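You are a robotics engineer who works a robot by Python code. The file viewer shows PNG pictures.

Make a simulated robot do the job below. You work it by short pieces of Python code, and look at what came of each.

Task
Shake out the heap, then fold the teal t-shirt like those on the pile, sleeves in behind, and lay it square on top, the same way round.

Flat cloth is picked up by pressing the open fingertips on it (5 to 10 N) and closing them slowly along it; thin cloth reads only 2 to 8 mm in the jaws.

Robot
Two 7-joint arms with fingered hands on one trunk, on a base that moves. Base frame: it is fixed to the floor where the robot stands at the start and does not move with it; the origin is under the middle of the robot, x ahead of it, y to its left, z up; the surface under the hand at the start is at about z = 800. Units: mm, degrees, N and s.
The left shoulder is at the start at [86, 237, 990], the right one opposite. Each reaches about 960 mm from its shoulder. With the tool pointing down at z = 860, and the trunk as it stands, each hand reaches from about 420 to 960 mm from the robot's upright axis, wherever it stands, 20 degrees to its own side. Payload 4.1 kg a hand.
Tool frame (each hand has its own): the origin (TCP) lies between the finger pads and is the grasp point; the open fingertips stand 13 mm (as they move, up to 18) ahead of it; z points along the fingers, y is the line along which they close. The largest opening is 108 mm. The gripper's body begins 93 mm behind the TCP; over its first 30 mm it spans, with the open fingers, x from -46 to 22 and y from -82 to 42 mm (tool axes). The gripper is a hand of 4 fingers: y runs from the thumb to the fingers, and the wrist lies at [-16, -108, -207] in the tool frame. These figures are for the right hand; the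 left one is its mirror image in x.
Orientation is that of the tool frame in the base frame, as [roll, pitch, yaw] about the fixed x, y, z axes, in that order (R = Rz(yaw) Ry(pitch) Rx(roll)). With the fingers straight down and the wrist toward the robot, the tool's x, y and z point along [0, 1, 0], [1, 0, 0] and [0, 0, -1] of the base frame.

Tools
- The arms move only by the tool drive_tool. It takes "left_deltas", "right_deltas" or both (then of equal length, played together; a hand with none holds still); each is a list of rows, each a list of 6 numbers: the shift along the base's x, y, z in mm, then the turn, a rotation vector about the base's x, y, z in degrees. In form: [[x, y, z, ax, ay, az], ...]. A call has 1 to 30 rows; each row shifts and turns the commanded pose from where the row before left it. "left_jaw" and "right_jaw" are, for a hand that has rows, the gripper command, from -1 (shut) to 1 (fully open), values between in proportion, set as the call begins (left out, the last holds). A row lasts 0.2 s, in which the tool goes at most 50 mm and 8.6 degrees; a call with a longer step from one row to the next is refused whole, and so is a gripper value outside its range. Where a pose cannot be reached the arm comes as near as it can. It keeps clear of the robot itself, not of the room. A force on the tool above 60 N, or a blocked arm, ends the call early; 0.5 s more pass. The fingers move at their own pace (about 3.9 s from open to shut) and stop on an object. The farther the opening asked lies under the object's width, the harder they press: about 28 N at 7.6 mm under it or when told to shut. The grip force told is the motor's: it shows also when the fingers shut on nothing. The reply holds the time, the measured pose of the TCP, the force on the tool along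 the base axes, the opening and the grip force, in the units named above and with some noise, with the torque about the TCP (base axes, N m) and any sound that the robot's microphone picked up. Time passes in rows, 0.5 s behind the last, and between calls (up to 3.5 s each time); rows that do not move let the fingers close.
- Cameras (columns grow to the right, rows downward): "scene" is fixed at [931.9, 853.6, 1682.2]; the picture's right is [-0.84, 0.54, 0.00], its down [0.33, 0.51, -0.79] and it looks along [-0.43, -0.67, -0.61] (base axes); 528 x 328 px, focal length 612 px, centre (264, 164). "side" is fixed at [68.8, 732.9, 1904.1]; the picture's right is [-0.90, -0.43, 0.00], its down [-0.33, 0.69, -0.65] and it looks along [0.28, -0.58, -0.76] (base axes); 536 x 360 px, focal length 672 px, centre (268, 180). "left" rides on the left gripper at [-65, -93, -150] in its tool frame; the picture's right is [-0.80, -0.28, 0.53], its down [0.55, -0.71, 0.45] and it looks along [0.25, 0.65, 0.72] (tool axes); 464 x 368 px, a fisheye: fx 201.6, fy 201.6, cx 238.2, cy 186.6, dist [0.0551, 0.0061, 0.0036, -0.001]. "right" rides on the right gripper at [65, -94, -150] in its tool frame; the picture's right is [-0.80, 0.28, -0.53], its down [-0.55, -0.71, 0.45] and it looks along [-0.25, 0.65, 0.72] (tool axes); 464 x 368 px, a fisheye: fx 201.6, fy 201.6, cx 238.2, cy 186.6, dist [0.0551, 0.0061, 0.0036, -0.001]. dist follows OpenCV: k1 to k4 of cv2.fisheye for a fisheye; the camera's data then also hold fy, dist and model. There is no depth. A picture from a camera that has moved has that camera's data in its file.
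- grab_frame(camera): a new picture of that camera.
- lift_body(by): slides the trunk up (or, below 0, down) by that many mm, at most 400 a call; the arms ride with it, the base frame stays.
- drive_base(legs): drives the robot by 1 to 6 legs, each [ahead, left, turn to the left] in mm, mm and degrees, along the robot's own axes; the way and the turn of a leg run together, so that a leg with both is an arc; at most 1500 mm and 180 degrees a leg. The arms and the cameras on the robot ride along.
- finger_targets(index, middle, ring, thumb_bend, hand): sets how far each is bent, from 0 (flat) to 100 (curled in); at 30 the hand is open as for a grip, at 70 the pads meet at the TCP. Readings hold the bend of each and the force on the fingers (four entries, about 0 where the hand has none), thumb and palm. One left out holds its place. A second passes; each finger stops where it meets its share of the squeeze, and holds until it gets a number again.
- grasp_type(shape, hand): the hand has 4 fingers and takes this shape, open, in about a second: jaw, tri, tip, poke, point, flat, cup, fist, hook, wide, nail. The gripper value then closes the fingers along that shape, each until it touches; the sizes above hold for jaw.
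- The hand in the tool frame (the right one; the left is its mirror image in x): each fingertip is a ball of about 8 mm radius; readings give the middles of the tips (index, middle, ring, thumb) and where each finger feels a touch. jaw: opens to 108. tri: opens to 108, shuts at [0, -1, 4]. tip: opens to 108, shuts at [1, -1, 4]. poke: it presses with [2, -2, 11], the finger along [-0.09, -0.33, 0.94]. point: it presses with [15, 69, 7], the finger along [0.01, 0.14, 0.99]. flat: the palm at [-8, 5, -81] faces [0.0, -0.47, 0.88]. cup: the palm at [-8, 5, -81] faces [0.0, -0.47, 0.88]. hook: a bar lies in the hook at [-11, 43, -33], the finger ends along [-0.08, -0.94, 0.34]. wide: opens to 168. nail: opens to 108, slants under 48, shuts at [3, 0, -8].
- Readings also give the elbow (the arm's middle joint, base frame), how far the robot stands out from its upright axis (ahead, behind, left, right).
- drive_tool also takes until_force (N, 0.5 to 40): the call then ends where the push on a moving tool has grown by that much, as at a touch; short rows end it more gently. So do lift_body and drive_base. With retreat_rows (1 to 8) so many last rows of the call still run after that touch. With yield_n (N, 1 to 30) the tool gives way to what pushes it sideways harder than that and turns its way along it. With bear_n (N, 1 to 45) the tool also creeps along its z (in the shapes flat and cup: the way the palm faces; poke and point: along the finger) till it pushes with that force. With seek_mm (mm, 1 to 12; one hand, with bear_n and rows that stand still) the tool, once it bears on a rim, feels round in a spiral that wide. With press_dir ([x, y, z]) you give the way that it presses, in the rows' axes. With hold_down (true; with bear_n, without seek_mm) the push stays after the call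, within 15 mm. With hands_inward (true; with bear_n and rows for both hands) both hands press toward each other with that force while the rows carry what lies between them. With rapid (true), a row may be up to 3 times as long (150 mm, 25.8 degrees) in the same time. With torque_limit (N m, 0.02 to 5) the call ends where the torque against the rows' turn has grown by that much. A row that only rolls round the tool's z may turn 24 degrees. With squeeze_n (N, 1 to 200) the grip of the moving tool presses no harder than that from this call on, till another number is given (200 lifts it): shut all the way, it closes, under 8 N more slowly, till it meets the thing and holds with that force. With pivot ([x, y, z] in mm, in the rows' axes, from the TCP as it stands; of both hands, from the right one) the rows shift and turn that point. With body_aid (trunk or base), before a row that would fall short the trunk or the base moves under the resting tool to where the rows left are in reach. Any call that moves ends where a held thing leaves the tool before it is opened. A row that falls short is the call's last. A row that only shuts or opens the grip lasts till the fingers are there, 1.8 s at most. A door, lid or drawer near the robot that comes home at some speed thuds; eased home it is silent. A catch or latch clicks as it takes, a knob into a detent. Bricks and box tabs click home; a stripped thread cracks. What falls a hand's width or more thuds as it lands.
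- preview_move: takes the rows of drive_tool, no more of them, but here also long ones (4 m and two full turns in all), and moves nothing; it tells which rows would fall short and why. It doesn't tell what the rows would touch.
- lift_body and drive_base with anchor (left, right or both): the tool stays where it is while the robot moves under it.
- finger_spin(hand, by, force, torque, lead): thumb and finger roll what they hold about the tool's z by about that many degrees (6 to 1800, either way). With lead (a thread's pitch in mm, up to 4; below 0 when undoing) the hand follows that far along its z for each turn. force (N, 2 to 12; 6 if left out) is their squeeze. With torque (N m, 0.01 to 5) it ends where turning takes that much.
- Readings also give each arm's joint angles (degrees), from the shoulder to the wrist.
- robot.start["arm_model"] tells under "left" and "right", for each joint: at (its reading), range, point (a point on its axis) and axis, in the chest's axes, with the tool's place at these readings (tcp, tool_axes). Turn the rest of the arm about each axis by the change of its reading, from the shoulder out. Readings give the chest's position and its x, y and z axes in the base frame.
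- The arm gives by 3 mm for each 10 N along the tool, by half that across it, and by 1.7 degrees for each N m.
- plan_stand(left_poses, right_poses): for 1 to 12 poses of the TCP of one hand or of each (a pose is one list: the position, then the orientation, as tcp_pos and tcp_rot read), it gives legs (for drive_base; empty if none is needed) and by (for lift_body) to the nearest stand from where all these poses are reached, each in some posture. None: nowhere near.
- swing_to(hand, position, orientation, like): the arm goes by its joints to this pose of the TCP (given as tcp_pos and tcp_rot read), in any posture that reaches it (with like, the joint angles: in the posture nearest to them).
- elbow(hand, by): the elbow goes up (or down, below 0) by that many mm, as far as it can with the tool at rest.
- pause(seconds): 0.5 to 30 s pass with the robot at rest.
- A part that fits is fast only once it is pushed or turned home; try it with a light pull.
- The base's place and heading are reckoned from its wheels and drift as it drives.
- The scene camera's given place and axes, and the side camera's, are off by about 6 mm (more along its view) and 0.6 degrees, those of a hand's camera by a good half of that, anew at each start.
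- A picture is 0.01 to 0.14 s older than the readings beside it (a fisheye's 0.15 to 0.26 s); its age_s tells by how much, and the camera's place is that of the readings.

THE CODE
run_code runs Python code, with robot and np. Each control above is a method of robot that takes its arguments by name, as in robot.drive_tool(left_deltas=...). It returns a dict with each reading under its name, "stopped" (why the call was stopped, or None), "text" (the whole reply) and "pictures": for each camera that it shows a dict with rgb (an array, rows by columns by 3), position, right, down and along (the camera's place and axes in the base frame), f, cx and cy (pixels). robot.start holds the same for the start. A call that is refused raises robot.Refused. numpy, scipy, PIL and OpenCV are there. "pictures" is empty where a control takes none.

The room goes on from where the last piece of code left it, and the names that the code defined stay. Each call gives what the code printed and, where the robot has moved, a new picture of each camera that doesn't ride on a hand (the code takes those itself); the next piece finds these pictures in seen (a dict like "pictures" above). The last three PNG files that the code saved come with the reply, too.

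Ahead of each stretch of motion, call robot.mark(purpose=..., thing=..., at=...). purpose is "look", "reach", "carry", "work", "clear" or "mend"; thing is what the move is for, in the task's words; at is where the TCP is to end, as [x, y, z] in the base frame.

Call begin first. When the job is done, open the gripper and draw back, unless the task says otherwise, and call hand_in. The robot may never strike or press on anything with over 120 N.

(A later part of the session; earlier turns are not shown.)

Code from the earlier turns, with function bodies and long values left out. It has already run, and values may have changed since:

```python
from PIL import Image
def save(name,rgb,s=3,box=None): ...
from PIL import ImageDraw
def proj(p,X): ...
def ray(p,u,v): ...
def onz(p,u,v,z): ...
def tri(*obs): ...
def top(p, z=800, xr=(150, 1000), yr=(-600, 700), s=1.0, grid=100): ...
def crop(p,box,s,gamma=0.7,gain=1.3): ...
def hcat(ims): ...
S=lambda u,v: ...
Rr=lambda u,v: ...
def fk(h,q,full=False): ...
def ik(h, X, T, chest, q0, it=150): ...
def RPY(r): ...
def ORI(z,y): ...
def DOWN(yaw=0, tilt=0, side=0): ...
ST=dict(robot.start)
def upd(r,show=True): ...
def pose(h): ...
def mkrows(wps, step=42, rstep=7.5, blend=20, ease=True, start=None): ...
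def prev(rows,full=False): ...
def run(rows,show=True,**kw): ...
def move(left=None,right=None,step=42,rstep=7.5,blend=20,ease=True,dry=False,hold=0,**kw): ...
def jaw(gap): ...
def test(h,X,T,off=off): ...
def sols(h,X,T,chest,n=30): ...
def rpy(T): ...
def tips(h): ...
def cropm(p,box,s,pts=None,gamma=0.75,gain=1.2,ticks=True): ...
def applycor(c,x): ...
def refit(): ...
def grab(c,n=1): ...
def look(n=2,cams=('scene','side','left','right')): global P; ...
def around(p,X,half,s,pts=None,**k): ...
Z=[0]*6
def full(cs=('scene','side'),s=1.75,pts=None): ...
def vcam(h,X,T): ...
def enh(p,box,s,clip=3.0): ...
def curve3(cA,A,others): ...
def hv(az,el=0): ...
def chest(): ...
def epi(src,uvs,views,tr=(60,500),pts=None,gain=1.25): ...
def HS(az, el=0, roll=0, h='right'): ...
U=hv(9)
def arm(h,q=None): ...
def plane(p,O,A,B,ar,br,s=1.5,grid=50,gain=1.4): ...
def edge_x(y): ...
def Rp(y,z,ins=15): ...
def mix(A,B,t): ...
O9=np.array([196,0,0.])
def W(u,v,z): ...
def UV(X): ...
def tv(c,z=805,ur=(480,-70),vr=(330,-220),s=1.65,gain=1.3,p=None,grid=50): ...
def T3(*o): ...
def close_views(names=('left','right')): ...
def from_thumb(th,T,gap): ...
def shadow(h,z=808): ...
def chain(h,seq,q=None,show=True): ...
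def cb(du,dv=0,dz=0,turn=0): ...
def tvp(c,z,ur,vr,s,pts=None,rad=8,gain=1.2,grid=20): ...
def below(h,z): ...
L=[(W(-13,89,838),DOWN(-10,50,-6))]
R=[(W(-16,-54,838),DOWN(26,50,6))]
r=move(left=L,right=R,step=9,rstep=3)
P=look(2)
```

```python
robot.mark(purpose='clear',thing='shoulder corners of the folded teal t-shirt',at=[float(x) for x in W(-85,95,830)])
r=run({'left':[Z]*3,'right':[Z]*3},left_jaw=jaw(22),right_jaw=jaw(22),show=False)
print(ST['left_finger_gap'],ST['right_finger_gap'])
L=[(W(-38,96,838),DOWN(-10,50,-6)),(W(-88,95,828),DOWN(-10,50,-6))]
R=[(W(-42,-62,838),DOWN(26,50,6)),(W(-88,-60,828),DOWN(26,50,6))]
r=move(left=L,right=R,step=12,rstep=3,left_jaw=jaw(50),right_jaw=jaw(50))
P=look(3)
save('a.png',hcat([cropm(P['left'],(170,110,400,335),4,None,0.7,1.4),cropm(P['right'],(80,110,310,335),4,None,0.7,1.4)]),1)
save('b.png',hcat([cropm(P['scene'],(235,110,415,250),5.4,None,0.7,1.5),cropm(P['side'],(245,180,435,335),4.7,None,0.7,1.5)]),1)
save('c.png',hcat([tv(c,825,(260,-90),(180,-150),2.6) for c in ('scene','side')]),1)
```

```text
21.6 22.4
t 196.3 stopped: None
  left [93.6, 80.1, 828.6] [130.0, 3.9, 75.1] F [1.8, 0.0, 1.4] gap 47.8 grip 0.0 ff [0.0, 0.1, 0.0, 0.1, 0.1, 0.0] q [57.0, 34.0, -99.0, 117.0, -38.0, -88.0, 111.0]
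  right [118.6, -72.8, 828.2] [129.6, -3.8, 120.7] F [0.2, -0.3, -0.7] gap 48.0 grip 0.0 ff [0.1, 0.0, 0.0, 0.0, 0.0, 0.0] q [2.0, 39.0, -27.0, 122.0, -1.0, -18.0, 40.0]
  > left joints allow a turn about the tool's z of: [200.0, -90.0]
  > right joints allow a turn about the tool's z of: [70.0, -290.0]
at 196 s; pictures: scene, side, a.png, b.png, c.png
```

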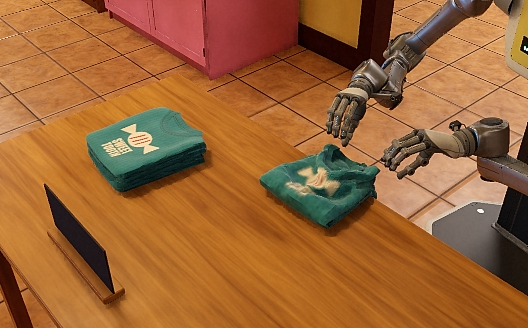

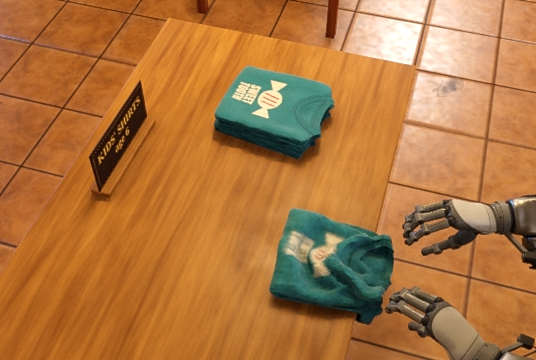

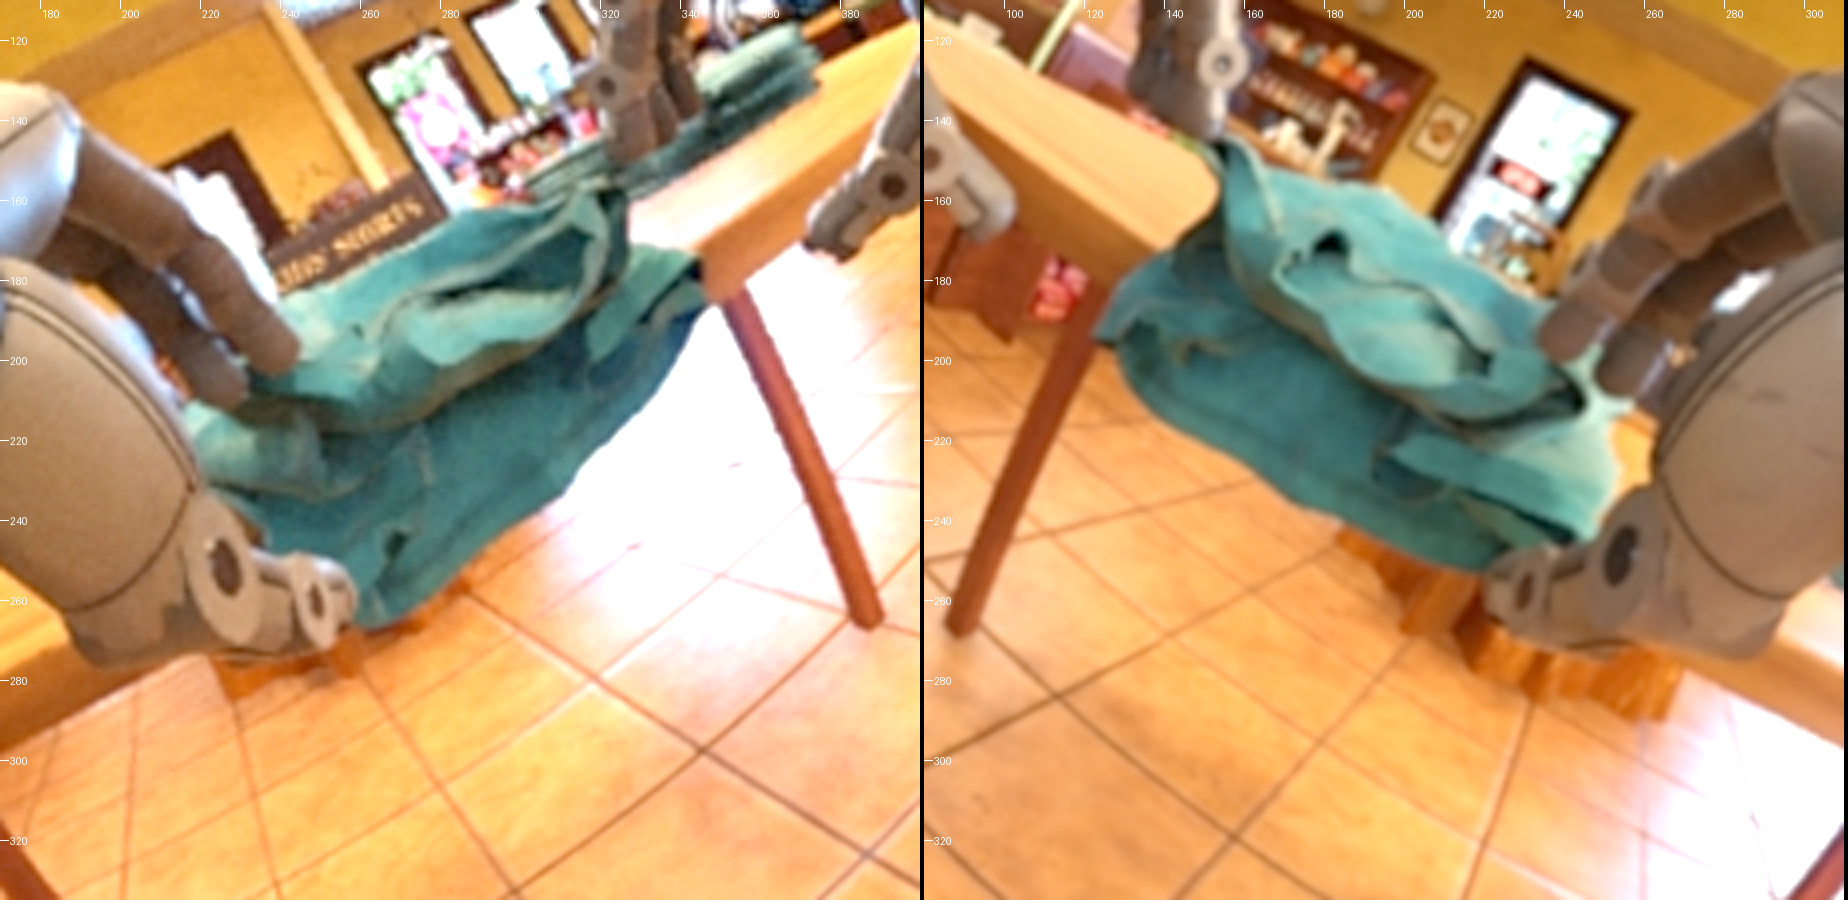

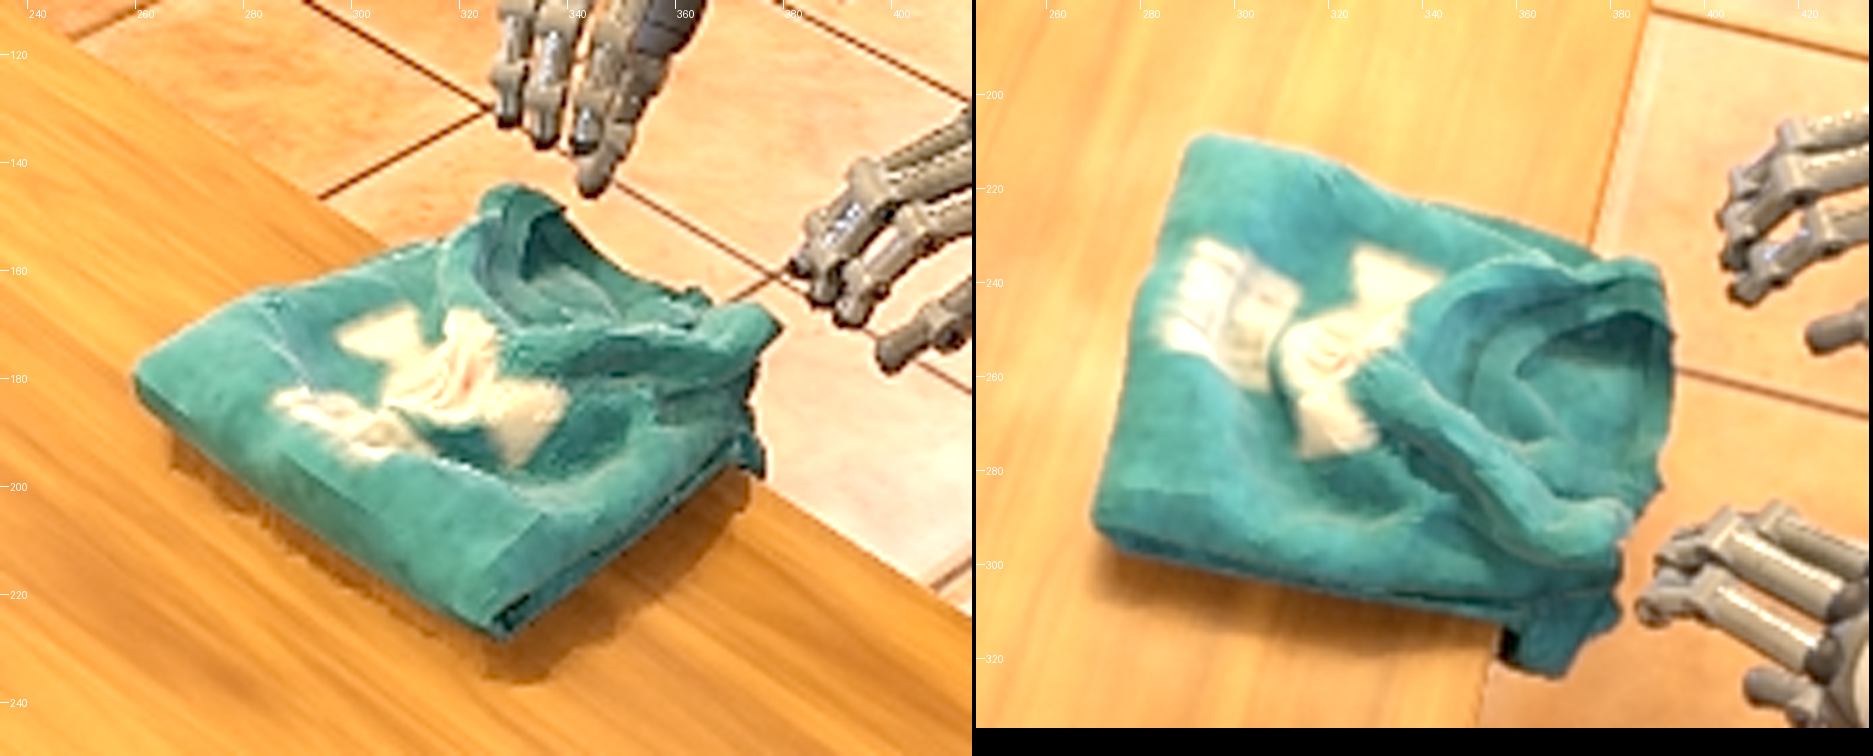

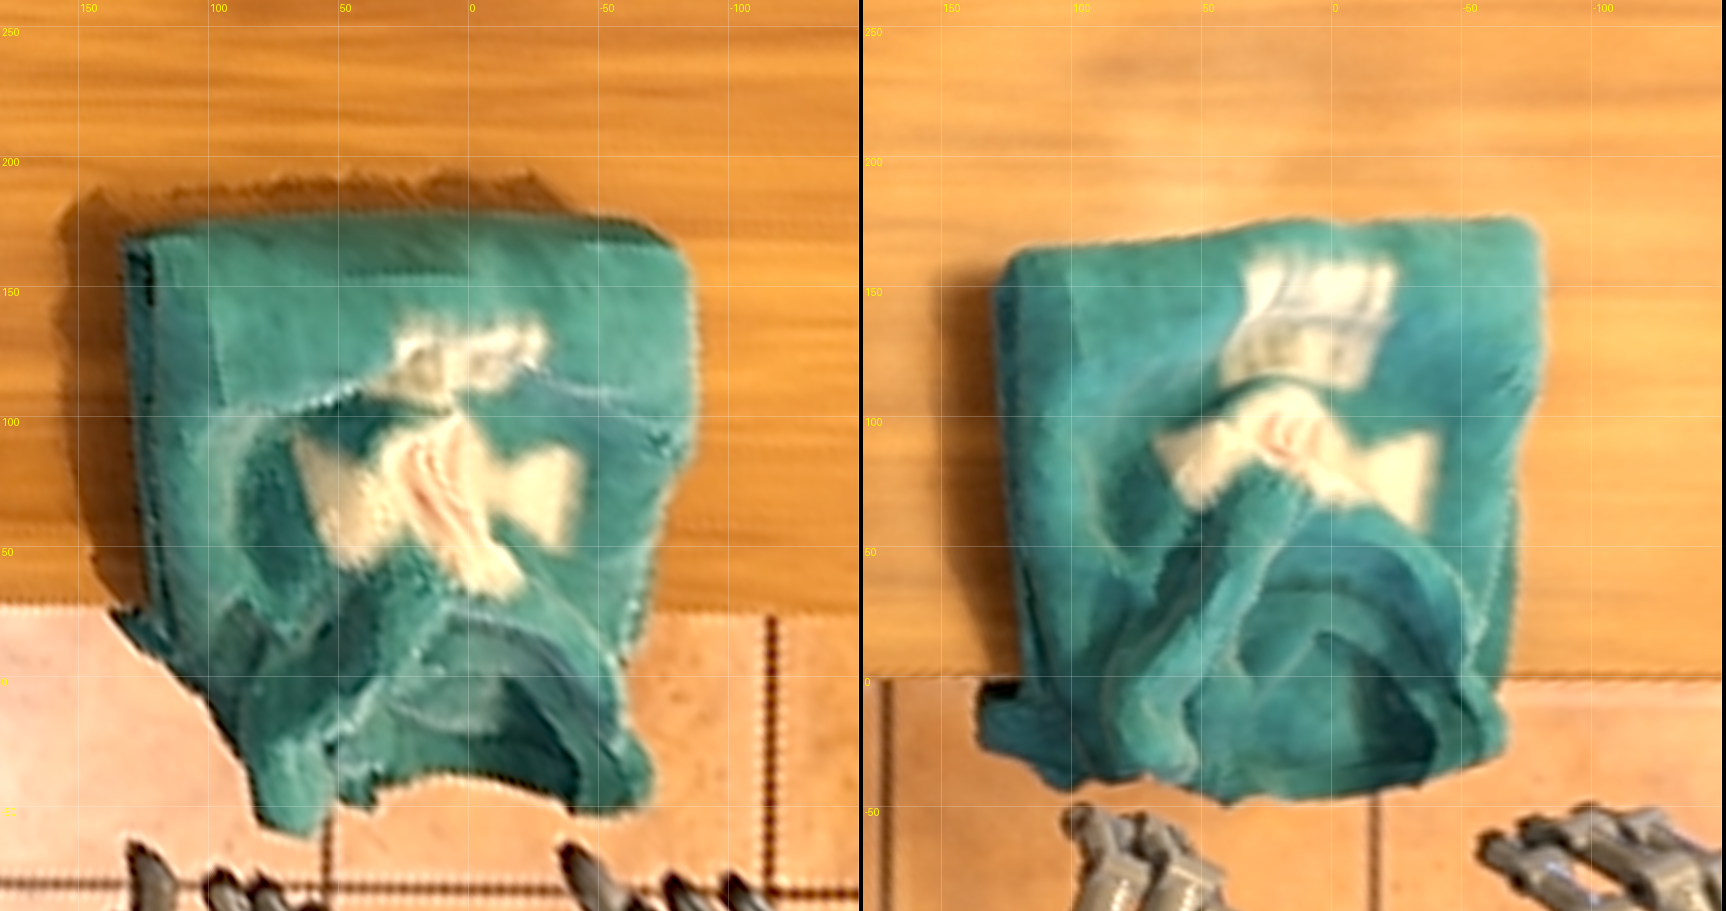

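```python
P=look(6)
save('a.png',hcat([cropm(P['left'],(205,145,355,280),6.2,None,0.8,1.25),cropm(P['right'],(115,135,265,270),6.2,None,0.8,1.25)]),1)
save('b.png',hcat([cropm(P['scene'],(295,130,390,210),9.8,None,0.8,1.5),cropm(P['side'],(305,220,405,330),9,None,0.8,1.5)]),1)
print([UV(P[c]['position']) for c in P])
```

```text
[array([ 858.7,  726. , 1678.2]), array([ -10.9,  744.6, 1905.7]), array([-275. ,  107.5,  858. ]), array([-274.8,  -65.1,  856.6])]
at 196 s; pictures: a.png, b.png
```

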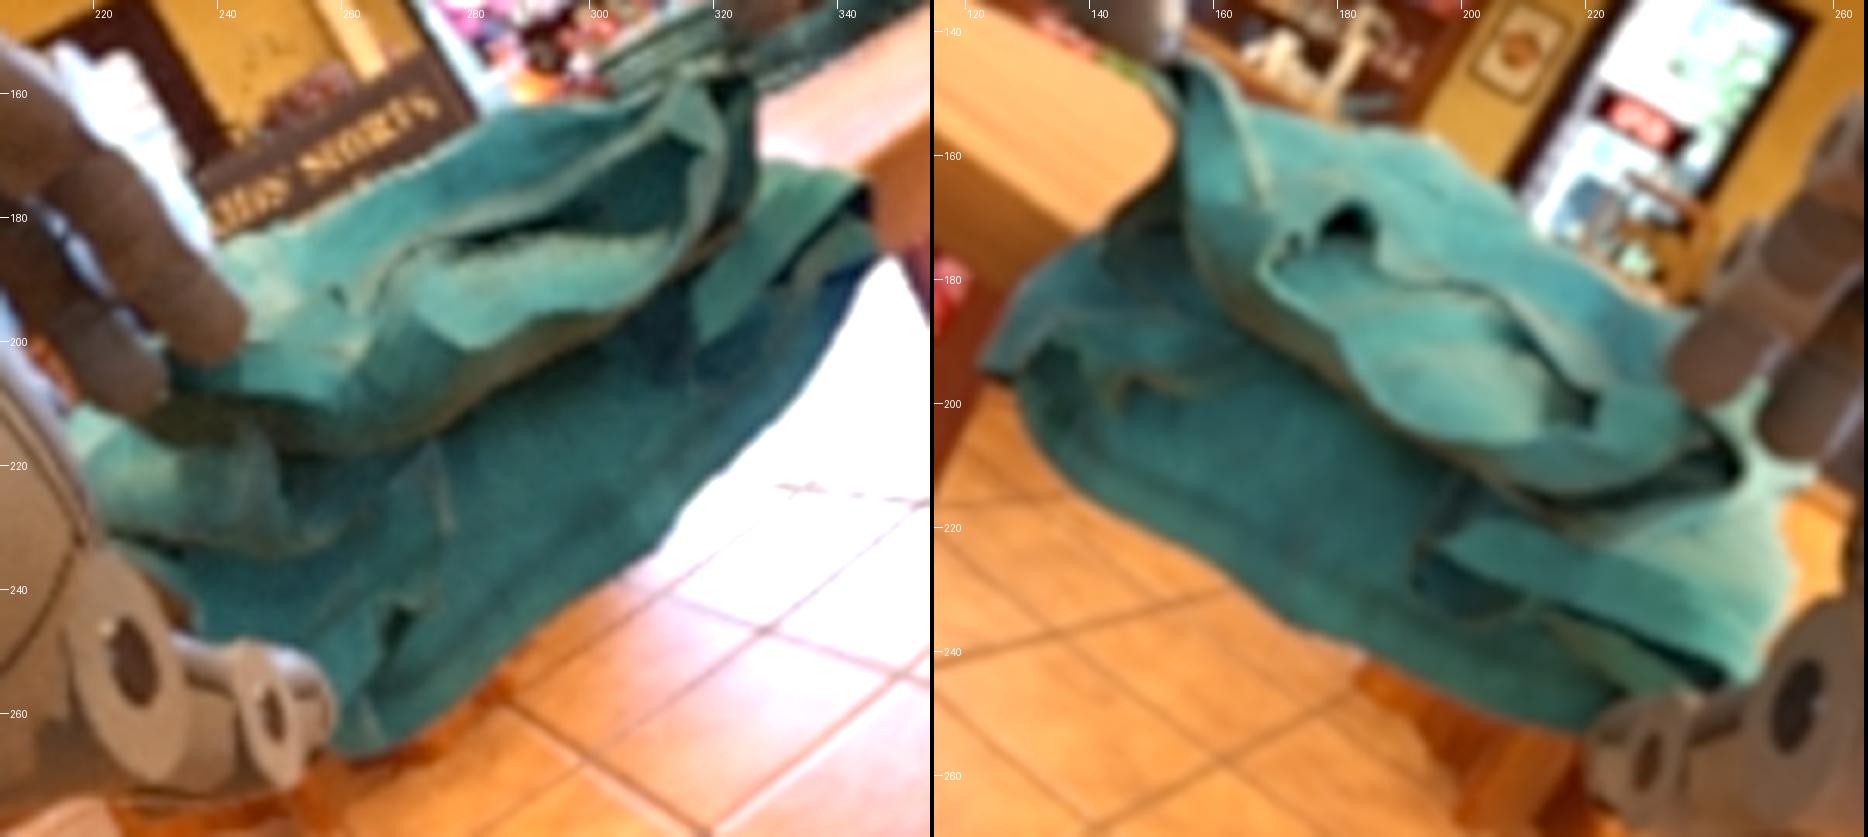

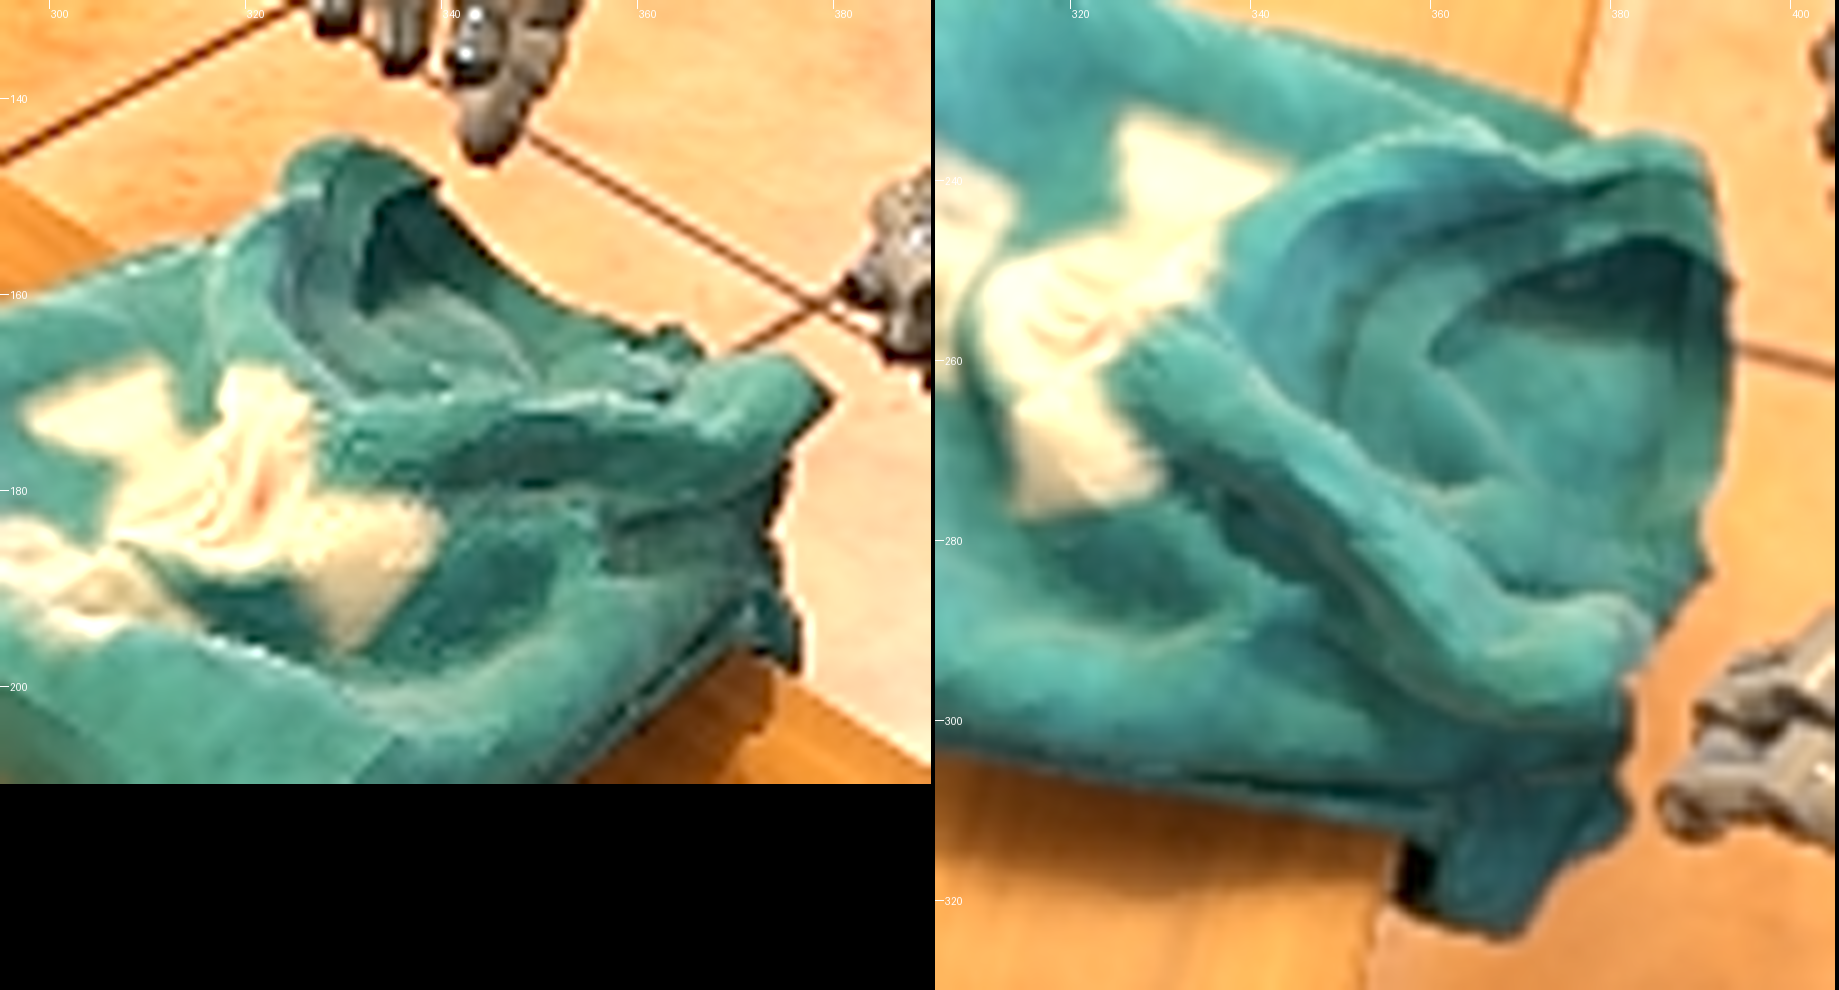

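```python
uvs=[(154,146),(168,180),(221,203),(245,212),(195,158),(122,195),(197,223),(243,243),(150,218),(175,237),(215,252),(145,195)]
COLS=[(255,0,0),(255,255,0),(0,0,255),(255,0,255),(255,255,255),(255,140,0),(0,0,0),(0,255,0),(0,255,255),(140,0,255),(255,150,150),(120,60,0)]
ims=epi('right',uvs,[('right',(115,135,265,270),6.2),('left',(205,145,355,280),6.2)],tr=(180,400),gain=1.3)
save('a.png',hcat(ims),1)
ims=epi('right',uvs,[('scene',(295,130,390,210),9.8),('side',(305,220,405,330),9)],tr=(180,400),gain=1.5)
save('b.png',hcat(ims),1)
```

```text
at 196 s; pictures: a.png, b.png
```

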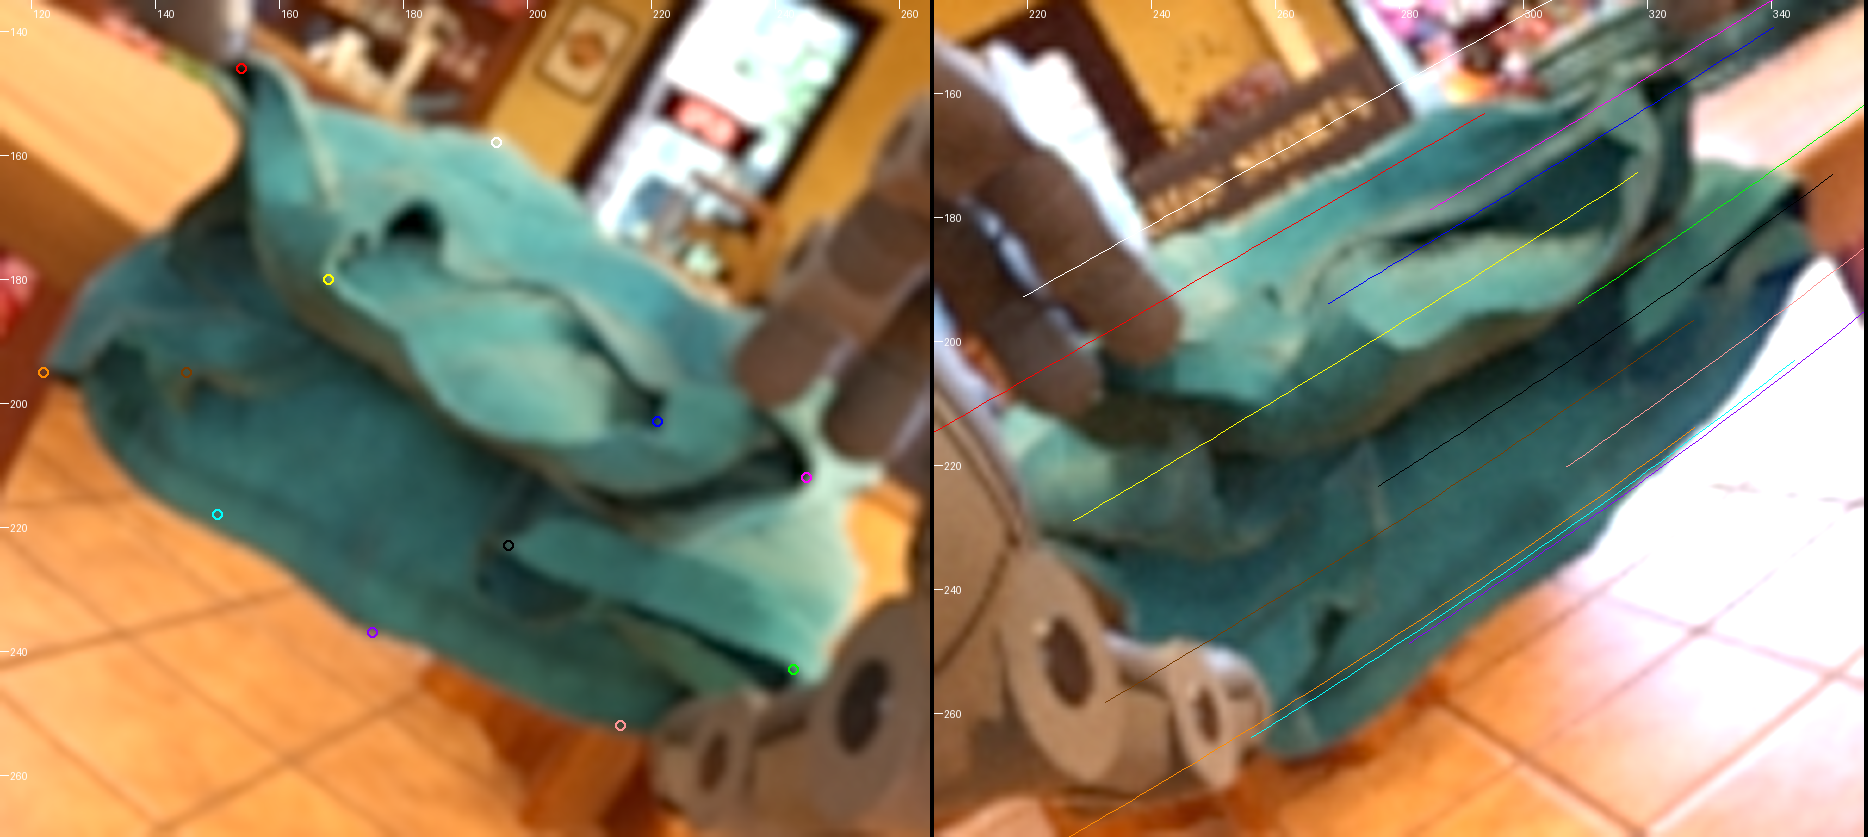

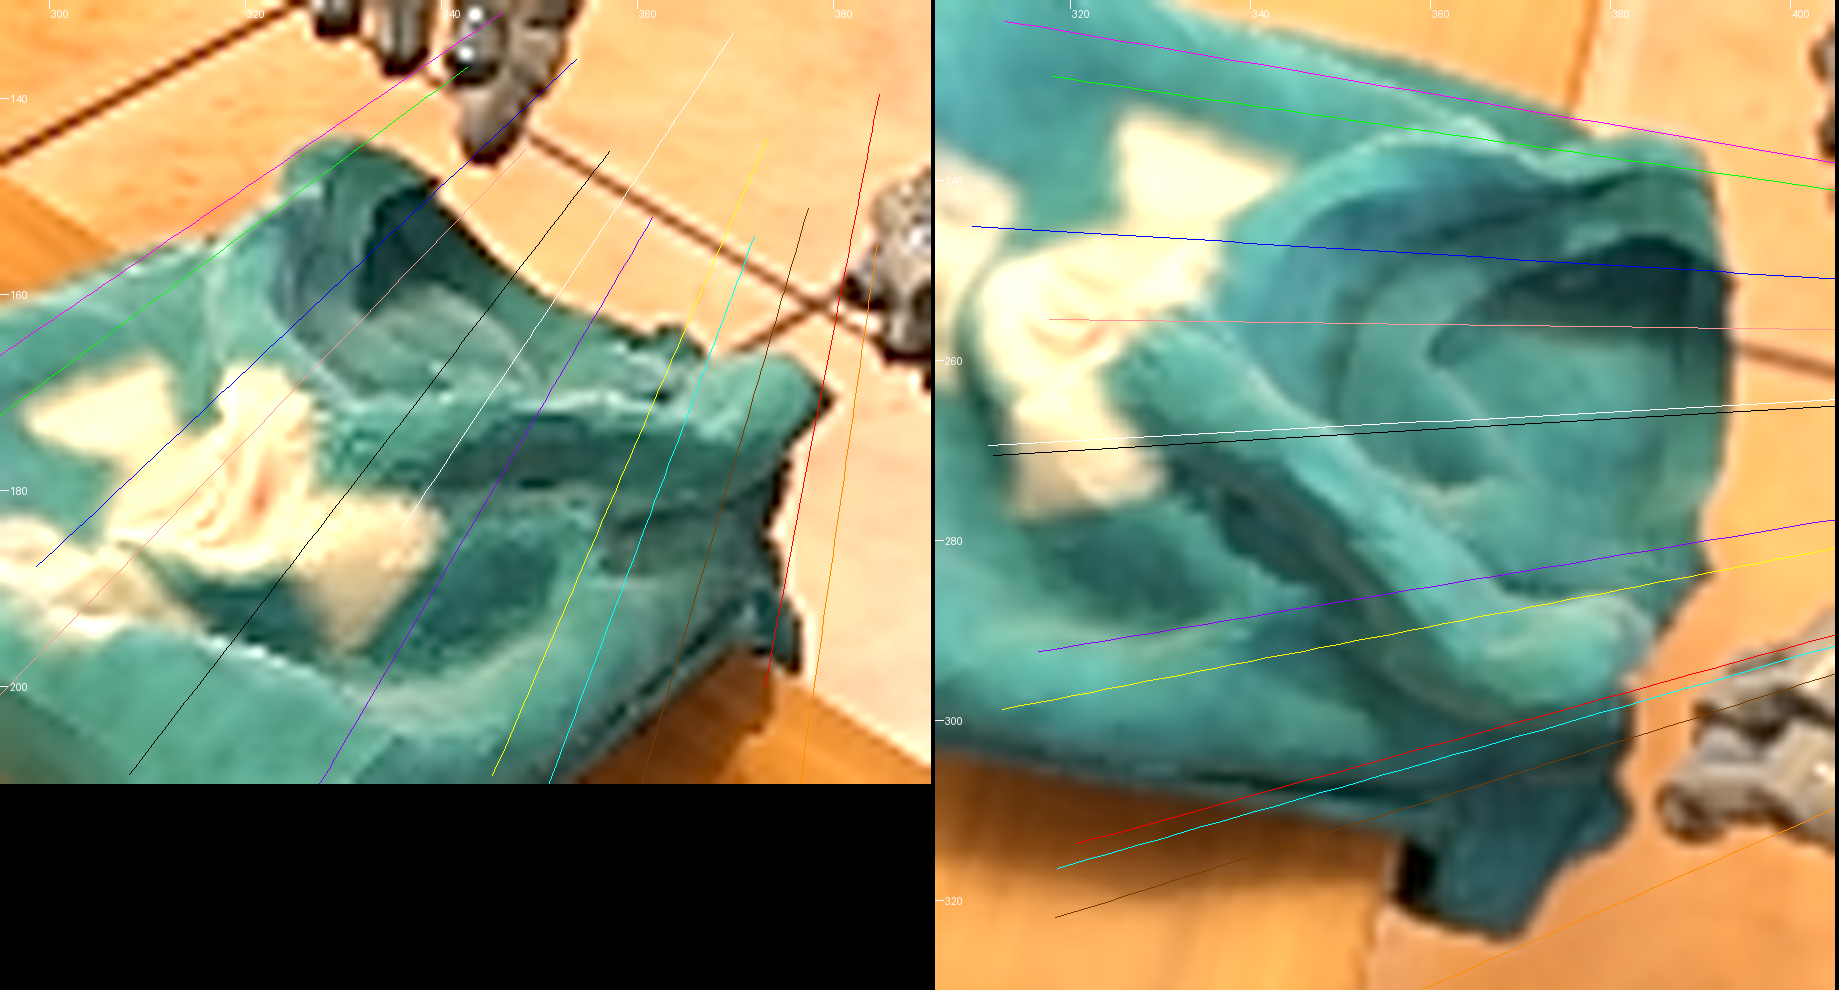

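```python
print('L corner'); Lc=T3(('right',154,146),('scene',379.5,170.5),('side',383,296))
print('L neck'); Ln=T3(('right',168,180),('left',261,207),('side',391,284),('scene',364,164))
print('R neck'); Rn=T3(('right',221,203),('left',317,164),('scene',339.5,149))
print('R corner'); Rc=T3(('right',245,212),('left',323,158))
print('ridge'); T3(('right',195,158),('side',345,268),('scene',345,170))
print('ridge2'); T3(('side',337,251),('scene',324,167))
print('candy centre'); T3(('side',318,256),('scene',319,181))
print('R flap hem in'); T3(('right',197,223),('left',319,197))
print('R flap hem out'); T3(('right',243,243),('left',343,175))
print('hem R'); T3(('right',215,252),('left',340,196))
print('hem mid'); T3(('right',175,237),('left',318,223))
print('hem L'); T3(('right',122,195),('left',247,265))
print('hem L2'); T3(('right',145,195),('left',267,243))
print('fold corners'); T3(('scene',327,228),('side',270,291)); T3(('scene',261,177),('side',293,209))
```

```text
L corner
[-36.9  91.2 850.5] [145.3  84.3 850.5] [[-1.0, 1.9], [-0.2, -2.9], [-1.8, 1.8]]
L neck
[-44.5  48.  828.9] [144.5  40.4 828.9] [[-1.5, -3.6], [7.6, -5.3], [-3.1, 1.3], [1.7, 1.1]]
R neck
[-43.8 -31.  835.2] [157.6 -37.5 835.2] [[1.6, 1.8], [-1.6, 2.0], [0.6, -1.0]]
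R corner
[-29.7 -57.1 838.9] [175.6 -61.  838.9] [[-0.6, 0.9], [-0.5, -0.9]]
ridge
[ 39.8  60.  868.3] [225.9  65.5 868.3] [[-0.1, 1.1], [-0.9, -0.2], [0.9, -0.9]]
ridge2
[ 61.3  18.3 859.1] [253.7  27.7 859.1] [[0.1, -1.3], [0.7, 0.8]]
candy centre
[ 93.6  34.  848.1] [283.1  48.2 848.1] [[0.1, -0.5], [0.3, 0.3]]
R flap hem in
[-41.3 -14.7 799.2] [157.5 -21.  799.2] [[-0.4, 0.6], [-0.4, -0.6]]
R flap hem out
[-28.6 -74.2 803.3] [179.4 -77.8 803.3] [[-1.1, 1.8], [-1.0, -1.5]]
hem R
[-32.  -50.5 778.8] [172.3 -54.9 778.8] [[0.1, -0.2], [0.1, 0.1]]
hem mid
[-37.    1.9 768.4] [159.2  -3.9 768.4] [[0.1, -0.2], [0.1, 0.2]]
hem L
[-24.3 108.1 769. ] [155.1 103.  769. ] [[0.7, -0.9], [0.7, 1.1]]
hem L2
[-28.1  72.2 785.8] [157.   66.9 785.8] [[-1.3, 1.7], [-1.2, -2.1]]
fold corners
[162.5 121.6 819.3] [337.5 145.5 819.3] [[-1.2, -1.3], [-0.3, 2.0]]
[169.7 -68.1 839. ] [374.3 -40.7 839. ] [[0.4, 0.5], [0.1, -0.7]]
at 196 s; pictures: none, as the robot has not moved
```

```python
def edgeimg(c,box,s):
    im=Image.fromarray(cropm(P[c],box,s,None,0.8,1.2)); d=ImageDraw.Draw(im)
    for u,z,col in [(0,800,(255,0,0)),(0,770,(0,0,255))]:
        X=np.array([W(u,v,z) for v in np.linspace(-400,400,80)])
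        d.line([tuple(a) for a in (proj(P[c],X)-box[:2])*s],fill=col,width=1)
    return np.array(im)
save('a.png',hcat([edgeimg('left',(120,100,420,330),3.1),edgeimg('right',(60,100,360,330),3.1)]),1)
c1=chest()
for tilt in (70,78):
    TL=DOWN(-10,tilt,0); TR=DOWN(26,tilt,0)
    chain('left',[(W(-70,70,815),TL,c1),(W(-8,70,818),TL,c1),(W(-18,84,811),TL,c1),(W(40,84,930),DOWN(-10,50),c1),(W(150,84,1010),DOWN(-10,25),c1),(W(165,120,1085),DOWN(-12,20),c1)])
    chain('right',[(W(-70,-42,815),TR,c1),(W(-8,-42,818),TR,c1),(W(-11,-50,811),TR,c1),(W(40,-50,930),DOWN(26,50),c1),(W(150,-50,1010),DOWN(26,25),c1),(W(165,-14,1085),DOWN(24,20),c1)])
```

```text
left [-70.  70. 815.] [54.0, 24.0, -102.0, 96.0, -56.0, -95.0, 117.0] 0.0 0.0
left [ -8.  70. 818.] [57.0, 26.0, -101.0, 89.0, -53.0, -88.0, 123.0] 0.2 0.0
left [-18.  84. 811.] [56.0, 27.0, -101.0, 91.0, -55.0, -89.0, 123.0] 0.0 0.0
left [ 40.  84. 930.] [70.0, 37.0, -89.0, 109.0, -20.0, -78.0, 107.0] 0.0 0.0
left [ 150.   84. 1010.] [88.0, 39.0, -83.0, 94.0, 31.0, -60.0, 85.0] 0.0 0.0
left [ 165.  120. 1085.] [96.0, 44.0, -81.0, 91.0, 50.0, -57.0, 71.0] 0.0 0.0
right [-70. -42. 815.] [-4.0, 16.0, -19.0, 109.0, -12.0, 8.0, 27.0] 0.0 0.0
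right [ -8. -42. 818.] [5.0, 15.0, -18.0, 100.0, -10.0, 8.0, 27.0] 0.1 0.0
right [-11. -50. 811.] [4.0, 15.0, -18.0, 99.0, -10.0, 10.0, 27.0] 0.0 0.0
right [ 40. -50. 930.] [26.0, 37.0, -29.0, 114.0, 4.0, -33.0, 41.0] 0.0 0.0
right [ 150.  -50. 1010.] [63.0, 44.0, -44.0, 93.0, 44.0, -53.0, 34.0] 0.0 0.0
right [ 165.  -14. 1085.] [75.0, 40.0, -45.0, 86.0, 51.0, -64.0, 34.0] 0.0 0.0
left [-70.  70. 815.] [54.0, 22.0, -103.0, 89.0, -63.0, -97.0, 121.0] 0.0 0.0
left [ -8.  70. 818.] [56.0, 23.0, -102.0, 82.0, -60.0, -91.0, 128.0] 0.2 0.0
left [-18.  84. 811.] [55.0, 25.0, -102.0, 84.0, -61.0, -93.0, 128.0] 0.0 0.0
left [ 40.  84. 930.] [69.0, 37.0, -89.0, 109.0, -20.0, -78.0, 106.0] 0.0 0.0
left [ 150.   84. 1010.] [88.0, 39.0, -83.0, 94.0, 31.0, -60.0, 85.0] 0.0 0.0
left [ 165.  120. 1085.] [95.0, 44.0, -81.0, 91.0, 50.0, -57.0, 71.0] 0.0 0.0
right [-70. -42. 815.] [-4.0, 12.0, -17.0, 103.0, -10.0, 20.0, 23.0] 0.0 0.0
right [ -8. -42. 818.] [5.0, 11.0, -16.0, 94.0, -9.0, 20.0, 22.0] 0.1 0.0
right [-11. -50. 811.] [4.0, 11.0, -16.0, 94.0, -8.0, 22.0, 22.0] 0.0 0.0
right [ 40. -50. 930.] [26.0, 37.0, -29.0, 114.0, 3.0, -33.0, 42.0] 0.0 0.0
right [ 150.  -50. 1010.] [63.0, 44.0, -44.0, 93.0, 44.0, -53.0, 34.0] 0.0 0.0
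right [ 165.  -14. 1085.] [75.0, 40.0, -45.0, 86.0, 51.0, -64.0, 34.0] 0.0 0.0
at 196 s; pictures: a.png
```

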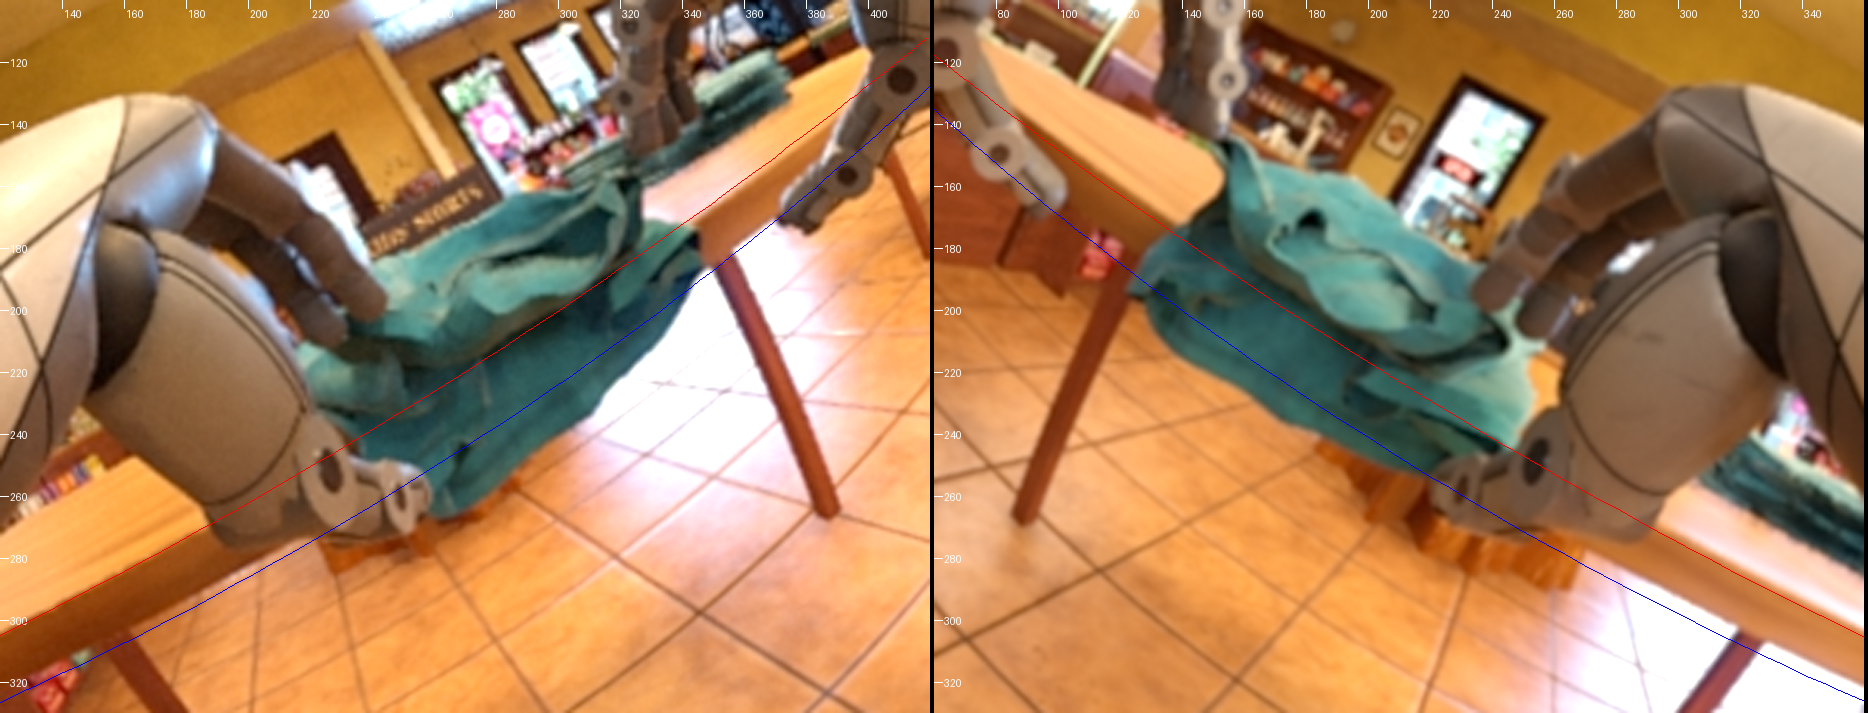

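```python
def onu(c,a,b,u):
    o=P[c]['position']; d=ray(P[c],a,b); t=(u-(o-O9)@U)/(d@U); return UV(o+t*d)
for a,b in [(258,266),(265,267),(275,262),(285,252),(300,240),(311,234),(330,212)]:
    print('L',a,b,onu('left',a,b,-22),onu('left',a,b,-38))
for a,b in [(129,200),(135,210),(150,220),(175,238),(200,249),(220,253)]:
    print('R',a,b,onu('right',a,b,-22),onu('right',a,b,-38))
TL=DOWN(-10,78,0); TR=DOWN(26,78,0)
def tcp_for_thumb(h,th,T,gap):
    x=np.interp(gap,[0,108],[0.5,-7])*(1 if h=='right' else -1); z=np.interp(gap,[0,60,108],[3,3.5,2])
    return th-T@np.array([x,-(gap/2+7.5),z])
for h,T,v in (('left',TL,76),('right',TR,-46)):
    X=tcp_for_thumb(h,W(-18,v,748),T,108); s=1 if h=='right' else -1
    print(h,UV(X),[UV(X+T@np.array([s*a,b,c])).tolist() for a,b,c in [(9,61,4),(-10,62,4),(-28,62,0)]],UV(X+T@np.array([s*65,-94,-150])))
```

```text
L 258 266 [-22.   96.8 760.8] [-38.   97.5 766.9]
L 265 267 [-22.   89.7 754.3] [-38.   90.8 760.8]
L 275 262 [-22.   75.  752.5] [-38.   77.  759.1]
L 285 252 [-22.   56.6 756.4] [-38.   59.9 762.9]
L 300 240 [-22.   30.4 758.4] [-38.   35.3 764.7]
L 311 234 [-22.   12.3 756.1] [-38.   18.4 762.5]
L 330 212 [-22.  -29.5 765.6] [-38.  -20.8 771.5]
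R 129 200 [-22.   95.  766.9] [-38.   84.9 772.6]
R 135 210 [-22.   78.4 760.3] [-38.   69.3 766.4]
R 150 220 [-22.   49.9 761.7] [-38.   42.6 767.7]
R 175 238 [-22.    5.5 761.4] [-38.    1.  767.4]
R 200 249 [-22.  -31.1 767.9] [-38.  -33.3 773.5]
R 220 253 [-22.  -56.1 777.7] [-38.  -56.6 782.7]
left [-10.   65.9 808.6] [[2.7, 51.9, 867.4], [9.1, 69.8, 868.4], [11.3, 88.1, 869.2]] [-188.4   58.5  747.8]
right [ -9.7 -36.1 808.6] [[3.5, -22.7, 867.4], [9.3, -40.8, 868.4], [10.8, -59.1, 869.2]] [-187.7  -22.6  747.8]
at 196 s; pictures: none, as the robot has not moved
```

```python
robot.mark(purpose='reach',thing='collar and hem end of the folded teal t-shirt, all layers',at=[float(x) for x in W(-18,84,811)])
L=[(tcp_for_thumb('left',W(-88,80,744),TL,108),TL),(tcp_for_thumb('left',W(-30,76,743),TL,108),TL),(tcp_for_thumb('left',W(-18,76,750),TL,108),TL)]
R=[(tcp_for_thumb('right',W(-88,-58,756),TR,108),TR),(tcp_for_thumb('right',W(-30,-52,756),TR,108),TR),(tcp_for_thumb('right',W(-16,-52,758),TR,108),TR)]
r=move(left=L,right=R,step=14,rstep=3.2,blend=8,dry=True)
if 'every row' in r['text']:
    r=move(left=L,right=R,step=14,rstep=3.2,blend=8,left_jaw=1,right_jaw=1)
    P=look(3)
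    save('a.png',hcat([cropm(P['left'],(170,110,400,335),4,None,0.7,1.4),cropm(P['right'],(80,110,310,335),4,None,0.7,1.4)]),1)
    save('b.png',hcat([cropm(P['scene'],(235,110,415,250),5.4,None,0.7,1.5),cropm(P['side'],(245,180,435,335),4.7,None,0.7,1.5)]),1)
    for h in ('left','right'):
        print(h,UV(pose(h)[0]),[UV(t).tolist() for t in tips(h)])
```

```text
16 rows
preview: every row is in reach
left fingertips at the last pose, as now bent (base frame): [[185.0, 53.0, 841.0], [188.0, 71.0, 841.0], [188.0, 89.0, 843.0], [173.0, 67.0, 777.0]]
right fingertips at the last pose, as now bent (base frame): [[201.0, -30.0, 849.0], [209.0, -47.0, 849.0], [214.0, -65.0, 851.0], [193.0, -48.0, 786.0]]
t 199.9 stopped: None
  left [176.2, 64.0, 810.0] [101.9, -0.1, 80.2] F [0.7, -0.5, 0.3] gap 105.8 grip 0.0 ff [0.0, 0.0, 0.1, 0.1, 0.0, 0.0] q [56.0, 22.0, -102.0, 81.0, -61.0, -92.0, 127.0]
  right [194.8, -42.5, 818.6] [102.0, -0.1, 115.9] F [1.2, -0.7, -2.2] gap 104.8 grip 0.1 ff [0.0, 0.0, 0.0, 0.1, 0.1, 0.0] q [5.0, 11.0, -16.0, 95.0, -7.0, 20.0, 21.0]
  > left joints allow a turn about the tool's z of: [180.0, -100.0]
  > right joints allow a turn about the tool's z of: [30.0, -290.0]
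left [ -9.5  66.3 810. ] [[3.7, 53.0, 864.1], [9.4, 70.6, 869.5], [11.7, 88.3, 870.5], [-17.2, 76.9, 750.2]]
right [ -7.8 -41.8 818.6] [[6.3, -28.5, 877.1], [11.0, -45.1, 877.5], [13.2, -64.6, 878.7], [-16.3, -51.8, 758.2]]
at 200 s; pictures: scene, side, a.png, b.png
```

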